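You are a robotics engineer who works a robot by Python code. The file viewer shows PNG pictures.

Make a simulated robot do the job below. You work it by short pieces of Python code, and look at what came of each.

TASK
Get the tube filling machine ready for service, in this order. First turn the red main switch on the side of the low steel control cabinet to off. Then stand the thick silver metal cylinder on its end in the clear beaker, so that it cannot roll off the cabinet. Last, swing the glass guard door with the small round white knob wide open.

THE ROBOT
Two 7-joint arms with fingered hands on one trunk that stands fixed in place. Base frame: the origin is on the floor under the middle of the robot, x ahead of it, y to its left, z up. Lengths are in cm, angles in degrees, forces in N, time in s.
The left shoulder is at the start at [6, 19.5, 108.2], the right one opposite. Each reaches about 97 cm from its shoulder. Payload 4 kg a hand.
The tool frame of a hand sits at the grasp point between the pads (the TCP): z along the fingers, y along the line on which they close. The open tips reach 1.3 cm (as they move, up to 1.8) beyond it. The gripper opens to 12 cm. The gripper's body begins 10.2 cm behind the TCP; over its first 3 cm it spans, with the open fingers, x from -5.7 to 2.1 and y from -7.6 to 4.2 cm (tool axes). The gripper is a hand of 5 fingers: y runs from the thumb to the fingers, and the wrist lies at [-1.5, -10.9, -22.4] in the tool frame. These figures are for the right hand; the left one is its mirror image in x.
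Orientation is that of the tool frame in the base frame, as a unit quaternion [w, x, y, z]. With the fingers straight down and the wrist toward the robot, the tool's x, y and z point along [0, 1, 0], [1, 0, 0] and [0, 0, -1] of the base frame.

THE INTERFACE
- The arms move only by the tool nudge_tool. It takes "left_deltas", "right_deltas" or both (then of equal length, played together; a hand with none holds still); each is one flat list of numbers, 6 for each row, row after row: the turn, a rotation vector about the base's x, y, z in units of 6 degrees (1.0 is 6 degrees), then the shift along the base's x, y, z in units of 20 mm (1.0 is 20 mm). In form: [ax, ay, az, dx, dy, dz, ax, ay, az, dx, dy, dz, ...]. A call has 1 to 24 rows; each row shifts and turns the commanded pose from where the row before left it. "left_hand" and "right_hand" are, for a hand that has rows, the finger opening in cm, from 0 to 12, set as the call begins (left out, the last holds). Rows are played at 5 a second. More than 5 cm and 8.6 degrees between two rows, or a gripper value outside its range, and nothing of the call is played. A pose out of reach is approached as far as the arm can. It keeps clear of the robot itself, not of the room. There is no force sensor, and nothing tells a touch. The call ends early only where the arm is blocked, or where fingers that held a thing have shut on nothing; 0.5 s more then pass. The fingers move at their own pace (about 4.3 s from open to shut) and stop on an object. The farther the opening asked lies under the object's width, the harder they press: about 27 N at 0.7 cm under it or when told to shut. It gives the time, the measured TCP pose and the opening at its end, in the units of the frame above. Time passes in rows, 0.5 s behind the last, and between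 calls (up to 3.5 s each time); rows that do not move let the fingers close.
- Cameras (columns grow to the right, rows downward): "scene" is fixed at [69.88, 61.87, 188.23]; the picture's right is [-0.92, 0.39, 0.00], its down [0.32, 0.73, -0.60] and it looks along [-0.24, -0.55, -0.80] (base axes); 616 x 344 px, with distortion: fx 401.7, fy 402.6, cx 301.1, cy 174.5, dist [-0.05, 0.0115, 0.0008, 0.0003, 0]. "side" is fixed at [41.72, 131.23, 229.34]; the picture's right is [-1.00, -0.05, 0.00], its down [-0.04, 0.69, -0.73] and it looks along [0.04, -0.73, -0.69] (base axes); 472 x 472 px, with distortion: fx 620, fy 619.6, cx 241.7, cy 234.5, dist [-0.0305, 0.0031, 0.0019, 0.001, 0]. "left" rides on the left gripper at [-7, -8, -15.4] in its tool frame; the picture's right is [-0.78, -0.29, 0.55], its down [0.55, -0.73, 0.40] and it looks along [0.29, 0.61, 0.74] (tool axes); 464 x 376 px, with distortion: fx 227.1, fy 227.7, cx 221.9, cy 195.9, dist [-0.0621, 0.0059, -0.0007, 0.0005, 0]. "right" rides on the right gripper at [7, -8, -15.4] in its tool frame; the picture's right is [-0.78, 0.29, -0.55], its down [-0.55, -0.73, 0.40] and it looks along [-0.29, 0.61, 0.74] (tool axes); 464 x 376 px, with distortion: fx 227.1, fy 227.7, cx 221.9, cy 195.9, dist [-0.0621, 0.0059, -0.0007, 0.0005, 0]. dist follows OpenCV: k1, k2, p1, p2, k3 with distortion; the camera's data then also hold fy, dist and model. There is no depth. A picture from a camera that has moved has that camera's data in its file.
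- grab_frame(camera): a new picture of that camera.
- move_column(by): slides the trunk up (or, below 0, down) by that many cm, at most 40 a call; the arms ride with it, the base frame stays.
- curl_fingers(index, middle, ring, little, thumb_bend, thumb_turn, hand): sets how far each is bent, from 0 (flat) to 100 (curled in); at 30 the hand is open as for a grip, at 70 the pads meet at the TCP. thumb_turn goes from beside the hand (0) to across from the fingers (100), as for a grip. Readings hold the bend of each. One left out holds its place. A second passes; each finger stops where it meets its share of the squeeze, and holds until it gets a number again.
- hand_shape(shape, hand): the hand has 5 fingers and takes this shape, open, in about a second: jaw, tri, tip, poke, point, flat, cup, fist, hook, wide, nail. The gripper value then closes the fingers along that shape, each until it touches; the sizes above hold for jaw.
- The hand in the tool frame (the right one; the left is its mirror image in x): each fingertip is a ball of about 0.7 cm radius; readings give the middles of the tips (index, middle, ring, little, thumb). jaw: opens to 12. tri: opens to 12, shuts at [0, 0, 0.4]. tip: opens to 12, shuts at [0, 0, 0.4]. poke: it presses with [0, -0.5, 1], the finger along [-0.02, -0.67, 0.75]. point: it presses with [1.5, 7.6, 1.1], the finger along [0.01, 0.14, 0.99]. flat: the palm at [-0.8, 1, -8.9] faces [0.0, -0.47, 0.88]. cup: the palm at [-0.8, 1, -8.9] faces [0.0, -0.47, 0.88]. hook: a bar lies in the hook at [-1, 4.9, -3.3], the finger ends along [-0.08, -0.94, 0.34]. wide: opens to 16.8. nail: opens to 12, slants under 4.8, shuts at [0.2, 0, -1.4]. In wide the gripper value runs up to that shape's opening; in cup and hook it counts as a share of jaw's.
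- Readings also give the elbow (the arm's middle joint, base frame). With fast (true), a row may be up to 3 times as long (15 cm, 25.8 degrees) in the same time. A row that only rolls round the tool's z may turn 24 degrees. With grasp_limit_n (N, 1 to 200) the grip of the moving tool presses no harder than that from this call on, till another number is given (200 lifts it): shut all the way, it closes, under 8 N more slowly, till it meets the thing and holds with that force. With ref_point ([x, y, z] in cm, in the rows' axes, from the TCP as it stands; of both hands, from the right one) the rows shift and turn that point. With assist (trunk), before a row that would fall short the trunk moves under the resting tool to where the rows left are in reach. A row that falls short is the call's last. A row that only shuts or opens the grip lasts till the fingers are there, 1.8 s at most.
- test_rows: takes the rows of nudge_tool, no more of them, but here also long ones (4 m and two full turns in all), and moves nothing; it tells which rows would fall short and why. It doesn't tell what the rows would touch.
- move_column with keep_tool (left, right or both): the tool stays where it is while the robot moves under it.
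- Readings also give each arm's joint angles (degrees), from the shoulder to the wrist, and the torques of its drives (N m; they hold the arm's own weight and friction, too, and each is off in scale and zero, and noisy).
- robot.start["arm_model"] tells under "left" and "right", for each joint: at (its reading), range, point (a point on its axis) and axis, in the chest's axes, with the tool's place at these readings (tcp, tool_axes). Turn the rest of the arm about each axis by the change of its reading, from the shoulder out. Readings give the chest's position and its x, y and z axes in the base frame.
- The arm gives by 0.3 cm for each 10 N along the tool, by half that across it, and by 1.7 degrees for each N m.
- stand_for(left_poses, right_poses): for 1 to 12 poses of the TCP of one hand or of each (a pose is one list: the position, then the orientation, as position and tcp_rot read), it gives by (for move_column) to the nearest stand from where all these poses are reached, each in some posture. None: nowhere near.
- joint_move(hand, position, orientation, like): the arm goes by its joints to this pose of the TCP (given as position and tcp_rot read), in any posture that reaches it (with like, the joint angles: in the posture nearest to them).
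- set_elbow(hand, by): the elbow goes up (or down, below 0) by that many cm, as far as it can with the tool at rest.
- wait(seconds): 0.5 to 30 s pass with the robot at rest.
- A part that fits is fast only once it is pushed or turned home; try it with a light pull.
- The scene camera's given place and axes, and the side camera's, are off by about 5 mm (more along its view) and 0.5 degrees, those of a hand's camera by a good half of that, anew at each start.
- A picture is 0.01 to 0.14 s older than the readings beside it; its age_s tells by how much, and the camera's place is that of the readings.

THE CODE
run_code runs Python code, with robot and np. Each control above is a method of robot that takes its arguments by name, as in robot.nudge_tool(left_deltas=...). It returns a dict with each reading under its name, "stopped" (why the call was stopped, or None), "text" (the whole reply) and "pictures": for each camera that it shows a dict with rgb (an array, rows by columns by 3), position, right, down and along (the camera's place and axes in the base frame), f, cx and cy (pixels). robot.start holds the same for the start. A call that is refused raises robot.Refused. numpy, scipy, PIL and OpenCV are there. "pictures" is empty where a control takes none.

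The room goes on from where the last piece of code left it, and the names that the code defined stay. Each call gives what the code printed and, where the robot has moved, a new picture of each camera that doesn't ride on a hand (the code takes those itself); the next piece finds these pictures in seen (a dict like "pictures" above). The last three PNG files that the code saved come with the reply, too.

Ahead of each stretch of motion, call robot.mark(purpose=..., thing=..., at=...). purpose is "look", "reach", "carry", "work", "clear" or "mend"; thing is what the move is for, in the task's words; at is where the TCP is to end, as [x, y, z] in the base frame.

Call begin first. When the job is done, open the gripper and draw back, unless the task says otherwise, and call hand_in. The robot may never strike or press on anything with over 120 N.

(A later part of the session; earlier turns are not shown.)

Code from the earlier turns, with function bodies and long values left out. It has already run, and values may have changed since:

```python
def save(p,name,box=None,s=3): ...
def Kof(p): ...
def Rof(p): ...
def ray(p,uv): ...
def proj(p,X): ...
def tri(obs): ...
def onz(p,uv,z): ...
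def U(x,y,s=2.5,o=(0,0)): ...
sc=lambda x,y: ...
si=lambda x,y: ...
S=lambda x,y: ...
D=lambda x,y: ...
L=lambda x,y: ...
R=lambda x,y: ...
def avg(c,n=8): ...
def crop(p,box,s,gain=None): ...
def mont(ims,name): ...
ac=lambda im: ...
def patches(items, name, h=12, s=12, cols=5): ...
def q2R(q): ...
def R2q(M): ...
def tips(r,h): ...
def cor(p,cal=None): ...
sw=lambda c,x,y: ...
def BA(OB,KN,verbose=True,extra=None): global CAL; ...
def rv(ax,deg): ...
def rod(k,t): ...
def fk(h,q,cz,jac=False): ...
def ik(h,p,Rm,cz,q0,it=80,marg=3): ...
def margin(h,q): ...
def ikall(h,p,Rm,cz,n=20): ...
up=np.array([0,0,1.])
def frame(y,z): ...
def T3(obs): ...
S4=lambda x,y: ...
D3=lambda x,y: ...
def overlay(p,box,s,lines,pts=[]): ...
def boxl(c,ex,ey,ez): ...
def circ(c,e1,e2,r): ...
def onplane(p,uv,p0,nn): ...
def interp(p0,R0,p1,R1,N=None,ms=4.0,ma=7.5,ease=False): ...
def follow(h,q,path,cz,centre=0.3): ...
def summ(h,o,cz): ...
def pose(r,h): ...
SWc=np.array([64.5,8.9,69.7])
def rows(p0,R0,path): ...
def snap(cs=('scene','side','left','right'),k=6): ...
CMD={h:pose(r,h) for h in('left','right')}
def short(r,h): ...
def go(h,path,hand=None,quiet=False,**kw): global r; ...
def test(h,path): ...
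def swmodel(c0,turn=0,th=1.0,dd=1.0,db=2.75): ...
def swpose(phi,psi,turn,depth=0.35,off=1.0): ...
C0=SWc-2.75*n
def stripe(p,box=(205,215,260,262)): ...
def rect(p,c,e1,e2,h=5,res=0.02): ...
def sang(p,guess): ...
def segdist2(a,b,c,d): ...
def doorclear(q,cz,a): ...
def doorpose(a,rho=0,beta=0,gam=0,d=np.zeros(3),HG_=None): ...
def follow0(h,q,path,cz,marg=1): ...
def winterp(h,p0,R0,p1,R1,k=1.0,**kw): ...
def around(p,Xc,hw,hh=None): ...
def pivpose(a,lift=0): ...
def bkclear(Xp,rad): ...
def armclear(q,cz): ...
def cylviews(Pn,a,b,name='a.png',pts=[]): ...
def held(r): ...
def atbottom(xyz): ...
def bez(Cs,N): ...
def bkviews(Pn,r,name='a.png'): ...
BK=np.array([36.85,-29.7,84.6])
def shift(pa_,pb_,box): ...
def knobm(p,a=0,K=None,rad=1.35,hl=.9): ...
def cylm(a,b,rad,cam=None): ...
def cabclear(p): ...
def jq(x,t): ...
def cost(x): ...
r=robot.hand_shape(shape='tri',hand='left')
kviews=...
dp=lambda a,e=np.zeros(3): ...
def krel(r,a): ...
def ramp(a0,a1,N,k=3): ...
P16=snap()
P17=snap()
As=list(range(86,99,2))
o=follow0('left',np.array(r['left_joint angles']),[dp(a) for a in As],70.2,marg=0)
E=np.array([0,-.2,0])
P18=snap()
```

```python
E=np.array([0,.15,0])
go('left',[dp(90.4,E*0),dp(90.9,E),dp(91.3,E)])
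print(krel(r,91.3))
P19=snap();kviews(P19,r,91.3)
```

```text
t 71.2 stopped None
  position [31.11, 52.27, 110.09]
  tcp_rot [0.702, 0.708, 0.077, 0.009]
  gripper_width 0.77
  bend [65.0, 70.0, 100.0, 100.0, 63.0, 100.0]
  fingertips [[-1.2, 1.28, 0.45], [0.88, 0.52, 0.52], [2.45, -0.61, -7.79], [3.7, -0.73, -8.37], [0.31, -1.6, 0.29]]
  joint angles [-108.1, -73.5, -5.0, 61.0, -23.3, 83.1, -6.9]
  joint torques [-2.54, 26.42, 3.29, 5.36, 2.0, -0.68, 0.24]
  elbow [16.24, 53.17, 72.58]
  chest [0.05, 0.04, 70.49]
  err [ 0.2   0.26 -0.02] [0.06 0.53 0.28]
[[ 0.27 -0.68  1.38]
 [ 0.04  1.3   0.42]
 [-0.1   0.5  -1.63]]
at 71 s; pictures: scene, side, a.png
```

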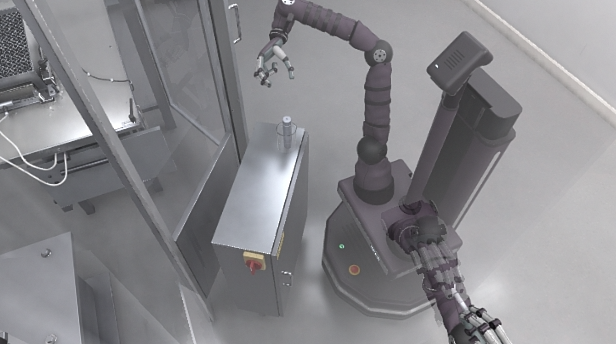

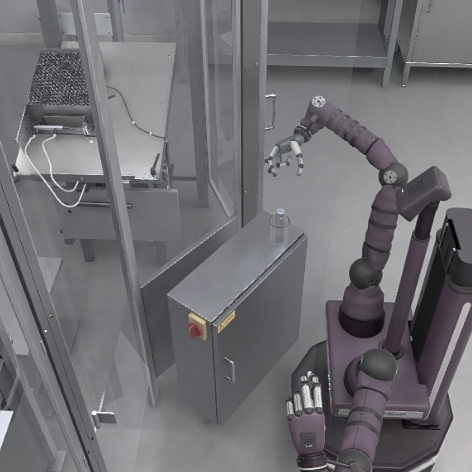

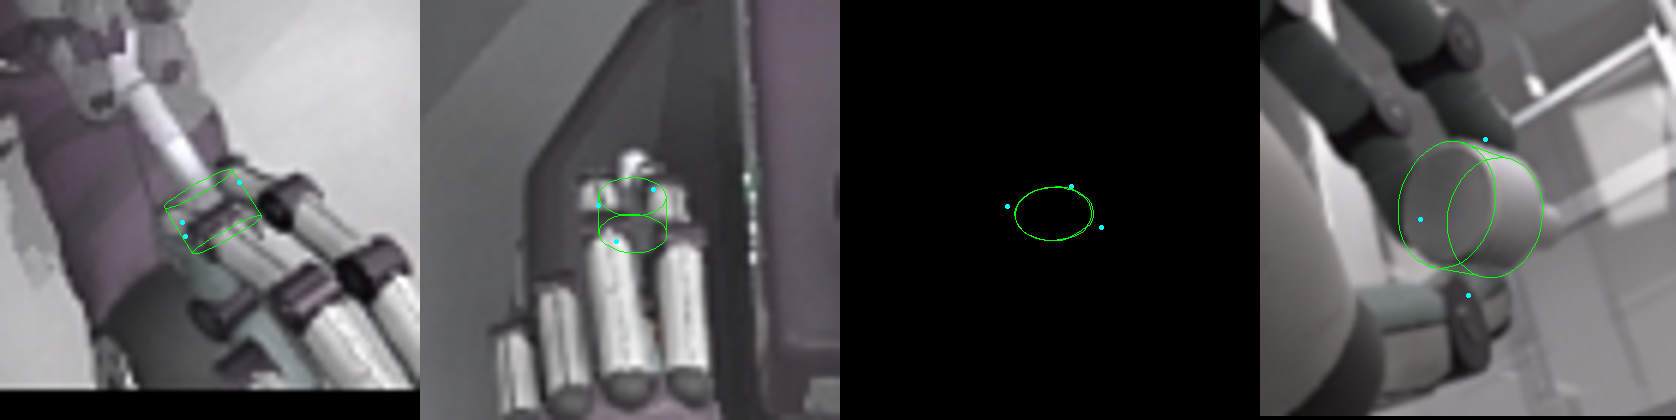

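```python
go('left',[dp(a,E) for a in(91.9,92.7,93.5,94)])
print(krel(r,94))
P20=snap();kviews(P20,r,94)
p0,R0=CMD['left'];Q=rv(up,-94)
loc=[(0,0,0)]*5+[(-.6,-.3,0),(-1.5,-1.2,-.1),(-2.4,-2.8,-.4),(-3.2,-5,-1.2),(-3.8,-7.5,-2.5),(-4.2,-10,-4),(-4.4,-12,-5.2),(-4.5,-13,-5.8)]
rpath=[(p0+Q@np.array(l),R0) for l in loc]
o=follow0('left',np.array(r['left_joint angles']),rpath,70.4,marg=0)
for (q,_),(p,_) in zip(o,rpath):print(q.round(0),p,round(doorclear(q,70.4,94)),fk('left',q,70.4)[2][[3,5]].round(0).tolist())
test('left',rpath)
```

```text
t 72.5 stopped None
  position [31.39, 54.52, 109.99]
  tcp_rot [0.704, 0.707, 0.058, -0.006]
  gripper_width 0.81
  bend [65.0, 70.0, 100.0, 100.0, 63.0, 100.0]
  fingertips [[-1.08, 1.47, 0.57], [0.88, 0.52, 0.52], [2.45, -0.61, -7.79], [3.7, -0.73, -8.37], [0.14, -1.64, 0.29]]
  joint angles [-110.1, -69.0, -3.4, 48.9, -23.4, 90.5, -7.7]
  joint torques [-2.53, 26.98, 2.52, 6.01, 1.91, -0.82, 0.3]
  elbow [17.03, 52.84, 75.68]
  chest [0.06, 0.04, 70.49]
  err [ 0.28  0.02 -0.12] [-0.28  0.21  0.23]
[[ 0.59 -0.45  1.45]
 [ 0.26  1.39  0.33]
 [ 0.15  0.43 -1.76]]
[-110.  -69.   -3.   49.  -23.   91.   -8.] [ 31.11  54.5  110.11] 10 [[17.0, 53.0, 76.0], [30.0, 77.0, 99.0]]
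[-110.  -69.   -3.   49.  -23.   91.   -8.] [ 31.11  54.5  110.11] 10 [[17.0, 53.0, 76.0], [30.0, 77.0, 99.0]]
[-110.  -69.   -3.   49.  -23.   91.   -8.] [ 31.11  54.5  110.11] 10 [[17.0, 53.0, 76.0], [30.0, 77.0, 99.0]]
[-110.  -69.   -3.   49.  -23.   91.   -8.] [ 31.11  54.5  110.11] 10 [[17.0, 53.0, 76.0], [30.0, 77.0, 99.0]]
[-110.  -69.   -3.   49.  -23.   91.   -8.] [ 31.11  54.5  110.11] 10 [[17.0, 53.0, 76.0], [30.0, 77.0, 99.0]]
[-110.  -68.   -3.   47.  -24.   92.   -8.] [ 30.85  55.12 110.11] 10 [[17.0, 53.0, 76.0], [30.0, 78.0, 99.0]]
[-109.  -66.   -2.   43.  -24.   94.   -7.] [ 30.01  56.08 110.01] 10 [[16.0, 53.0, 77.0], [29.0, 79.0, 99.0]]
[-108.  -66.   -0.   41.  -23.   96.   -7.] [ 28.48  57.09 109.71] 11 [[15.0, 53.0, 77.0], [27.0, 80.0, 99.0]]
[-106.  -67.    1.   42.  -22.   97.   -5.] [ 26.34  58.04 108.91] 13 [[14.0, 53.0, 77.0], [25.0, 81.0, 98.0]]
[-103.  -69.    2.   45.  -20.   97.   -3.] [ 23.89  58.81 107.61] 14 [[13.0, 54.0, 75.0], [23.0, 81.0, 97.0]]
[-101.  -72.    3.   48.  -19.   97.   -1.] [ 21.42  59.38 106.11] 15 [[12.0, 54.0, 73.0], [20.0, 82.0, 95.0]]
[-99. -74.   4.  50. -17.  97.   0.] [ 19.44  59.72 104.91] 16 [[11.0, 55.0, 72.0], [18.0, 82.0, 94.0]]
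[-98. -75.   4.  51. -16.  98.   1.] [ 18.45  59.89 104.31] 17 [[10.0, 55.0, 71.0], [17.0, 82.0, 94.0]]
every row is in reach
left fingertips at the last pose, as now bent (base frame): [[17.5, 59.4, 105.8], [19.4, 59.5, 104.8], [20.3, 67.9, 103.6], [21.6, 68.6, 103.4], [18.5, 59.7, 102.7]]
at 72 s; pictures: scene, side, a.png
```

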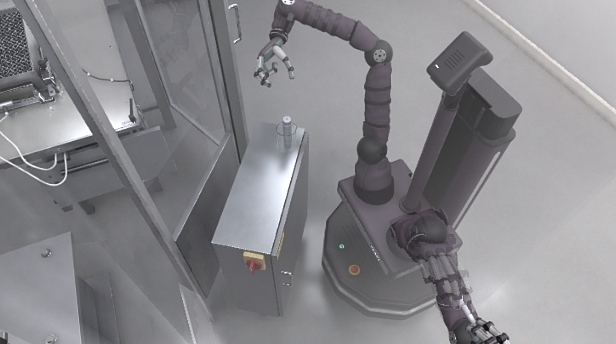

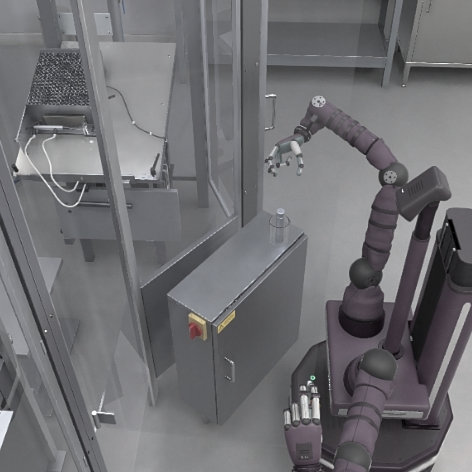

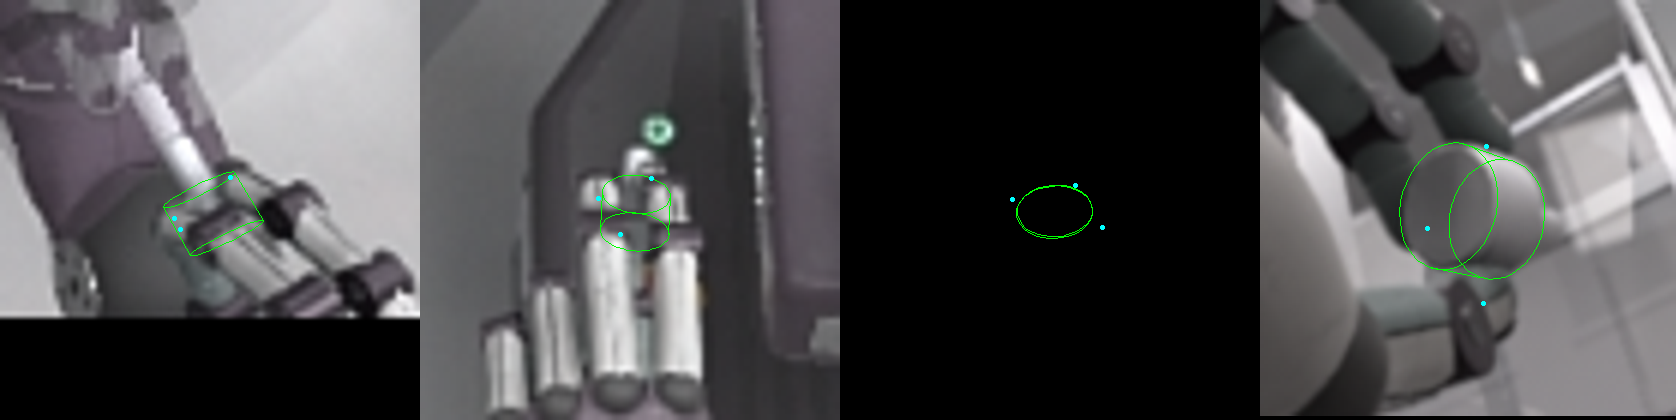

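```python
robot.mark(purpose='clear',thing='glass guard door',at=rpath[-1][0].round(1).tolist())
go('left',[rpath[0]]*2+rpath,hand=8)
P21=snap();kviews(P21,r,94)
m=np.array([BK[0],BK[1],83])
mont([crop(P21[c],around(P21[c],m,25),8) for c in('scene','side')]+[overlay(P21[c],around(P21[c],SWc,20),10,swmodel(C0,90)[-6:]) for c in('scene','side')],'b.png')
save(P21['left'],'c.png',s=2)
```

```text
t 77.8 stopped None
  position [18.41, 59.94, 104.4]
  tcp_rot [0.705, 0.707, 0.056, -0.006]
  gripper_width 8.0
  bend [43.0, 43.0, 95.0, 96.0, 43.0, 99.0]
  fingertips [[-0.89, 4.68, 0.61], [0.93, 4.68, 0.56], [2.33, -0.95, -6.56], [3.59, -1.08, -7.32], [-0.02, -4.82, 0.39]]
  joint angles [-98.3, -74.4, 4.6, 50.7, -16.8, 97.4, 0.8]
  joint torques [-1.86, 26.1, -0.96, 6.22, 0.76, -1.24, 0.15]
  elbow [10.43, 54.5, 71.38]
  chest [0.03, 0.05, 70.13]
  err [-0.04  0.05  0.09] [-0.36  0.04  0.07]
at 78 s; pictures: scene, side, a.png, b.png, c.png
```

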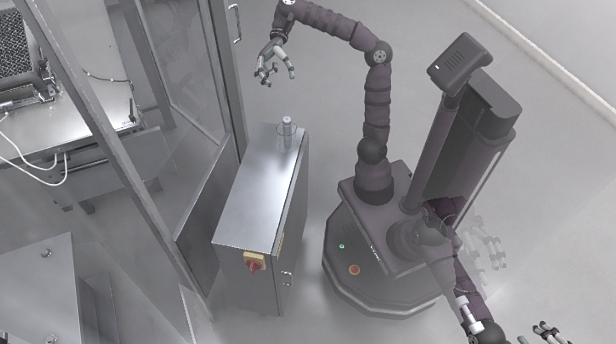

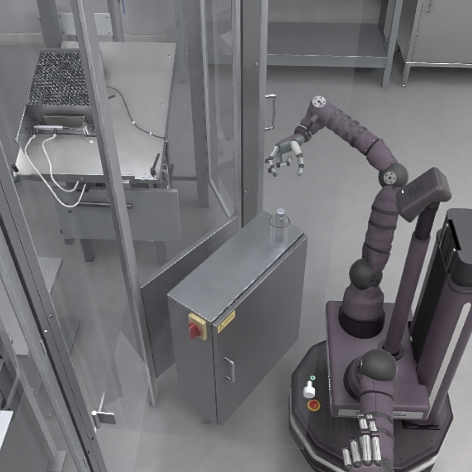

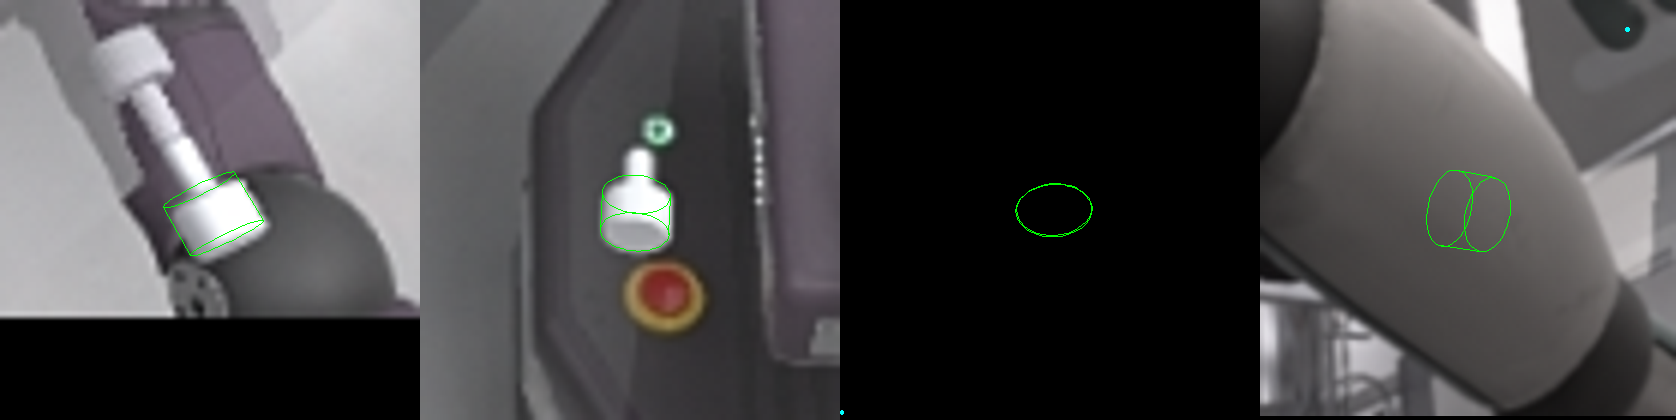

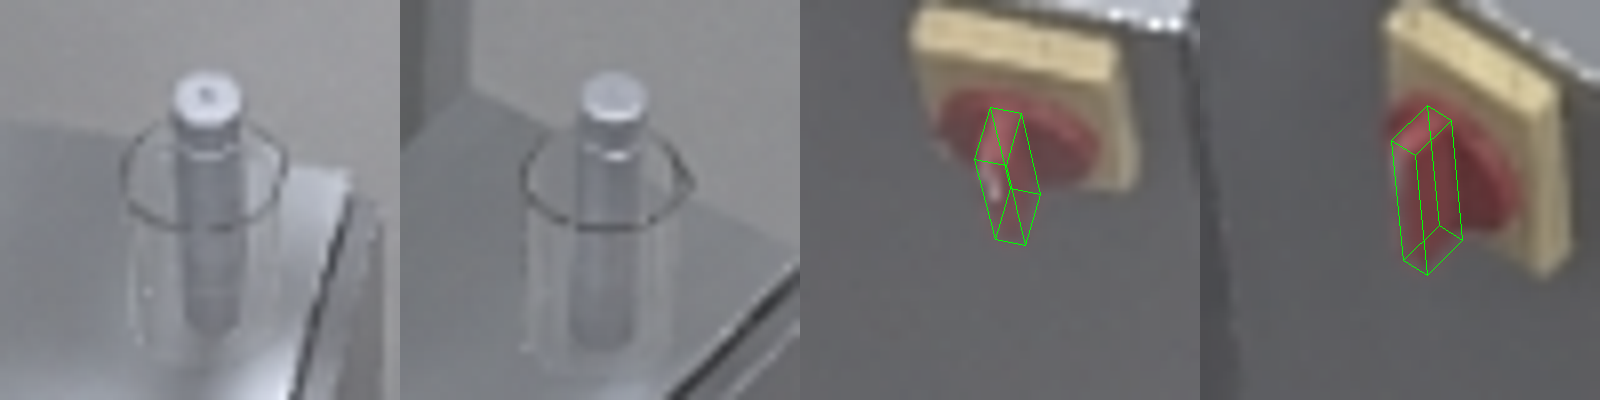

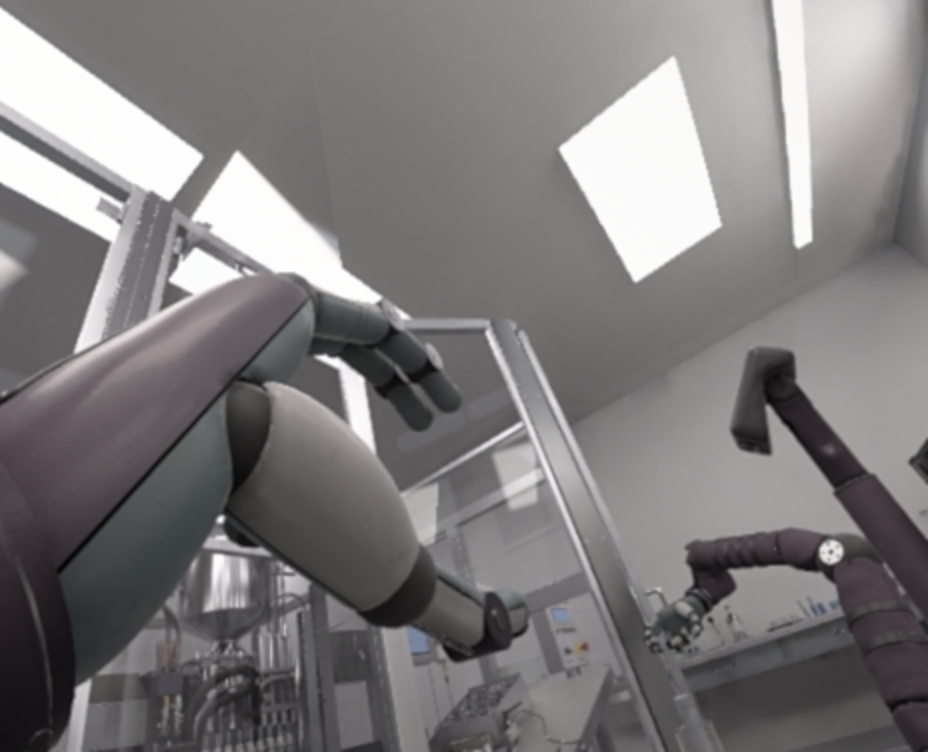

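Request:
hand_in()

```text
Handed in.
```

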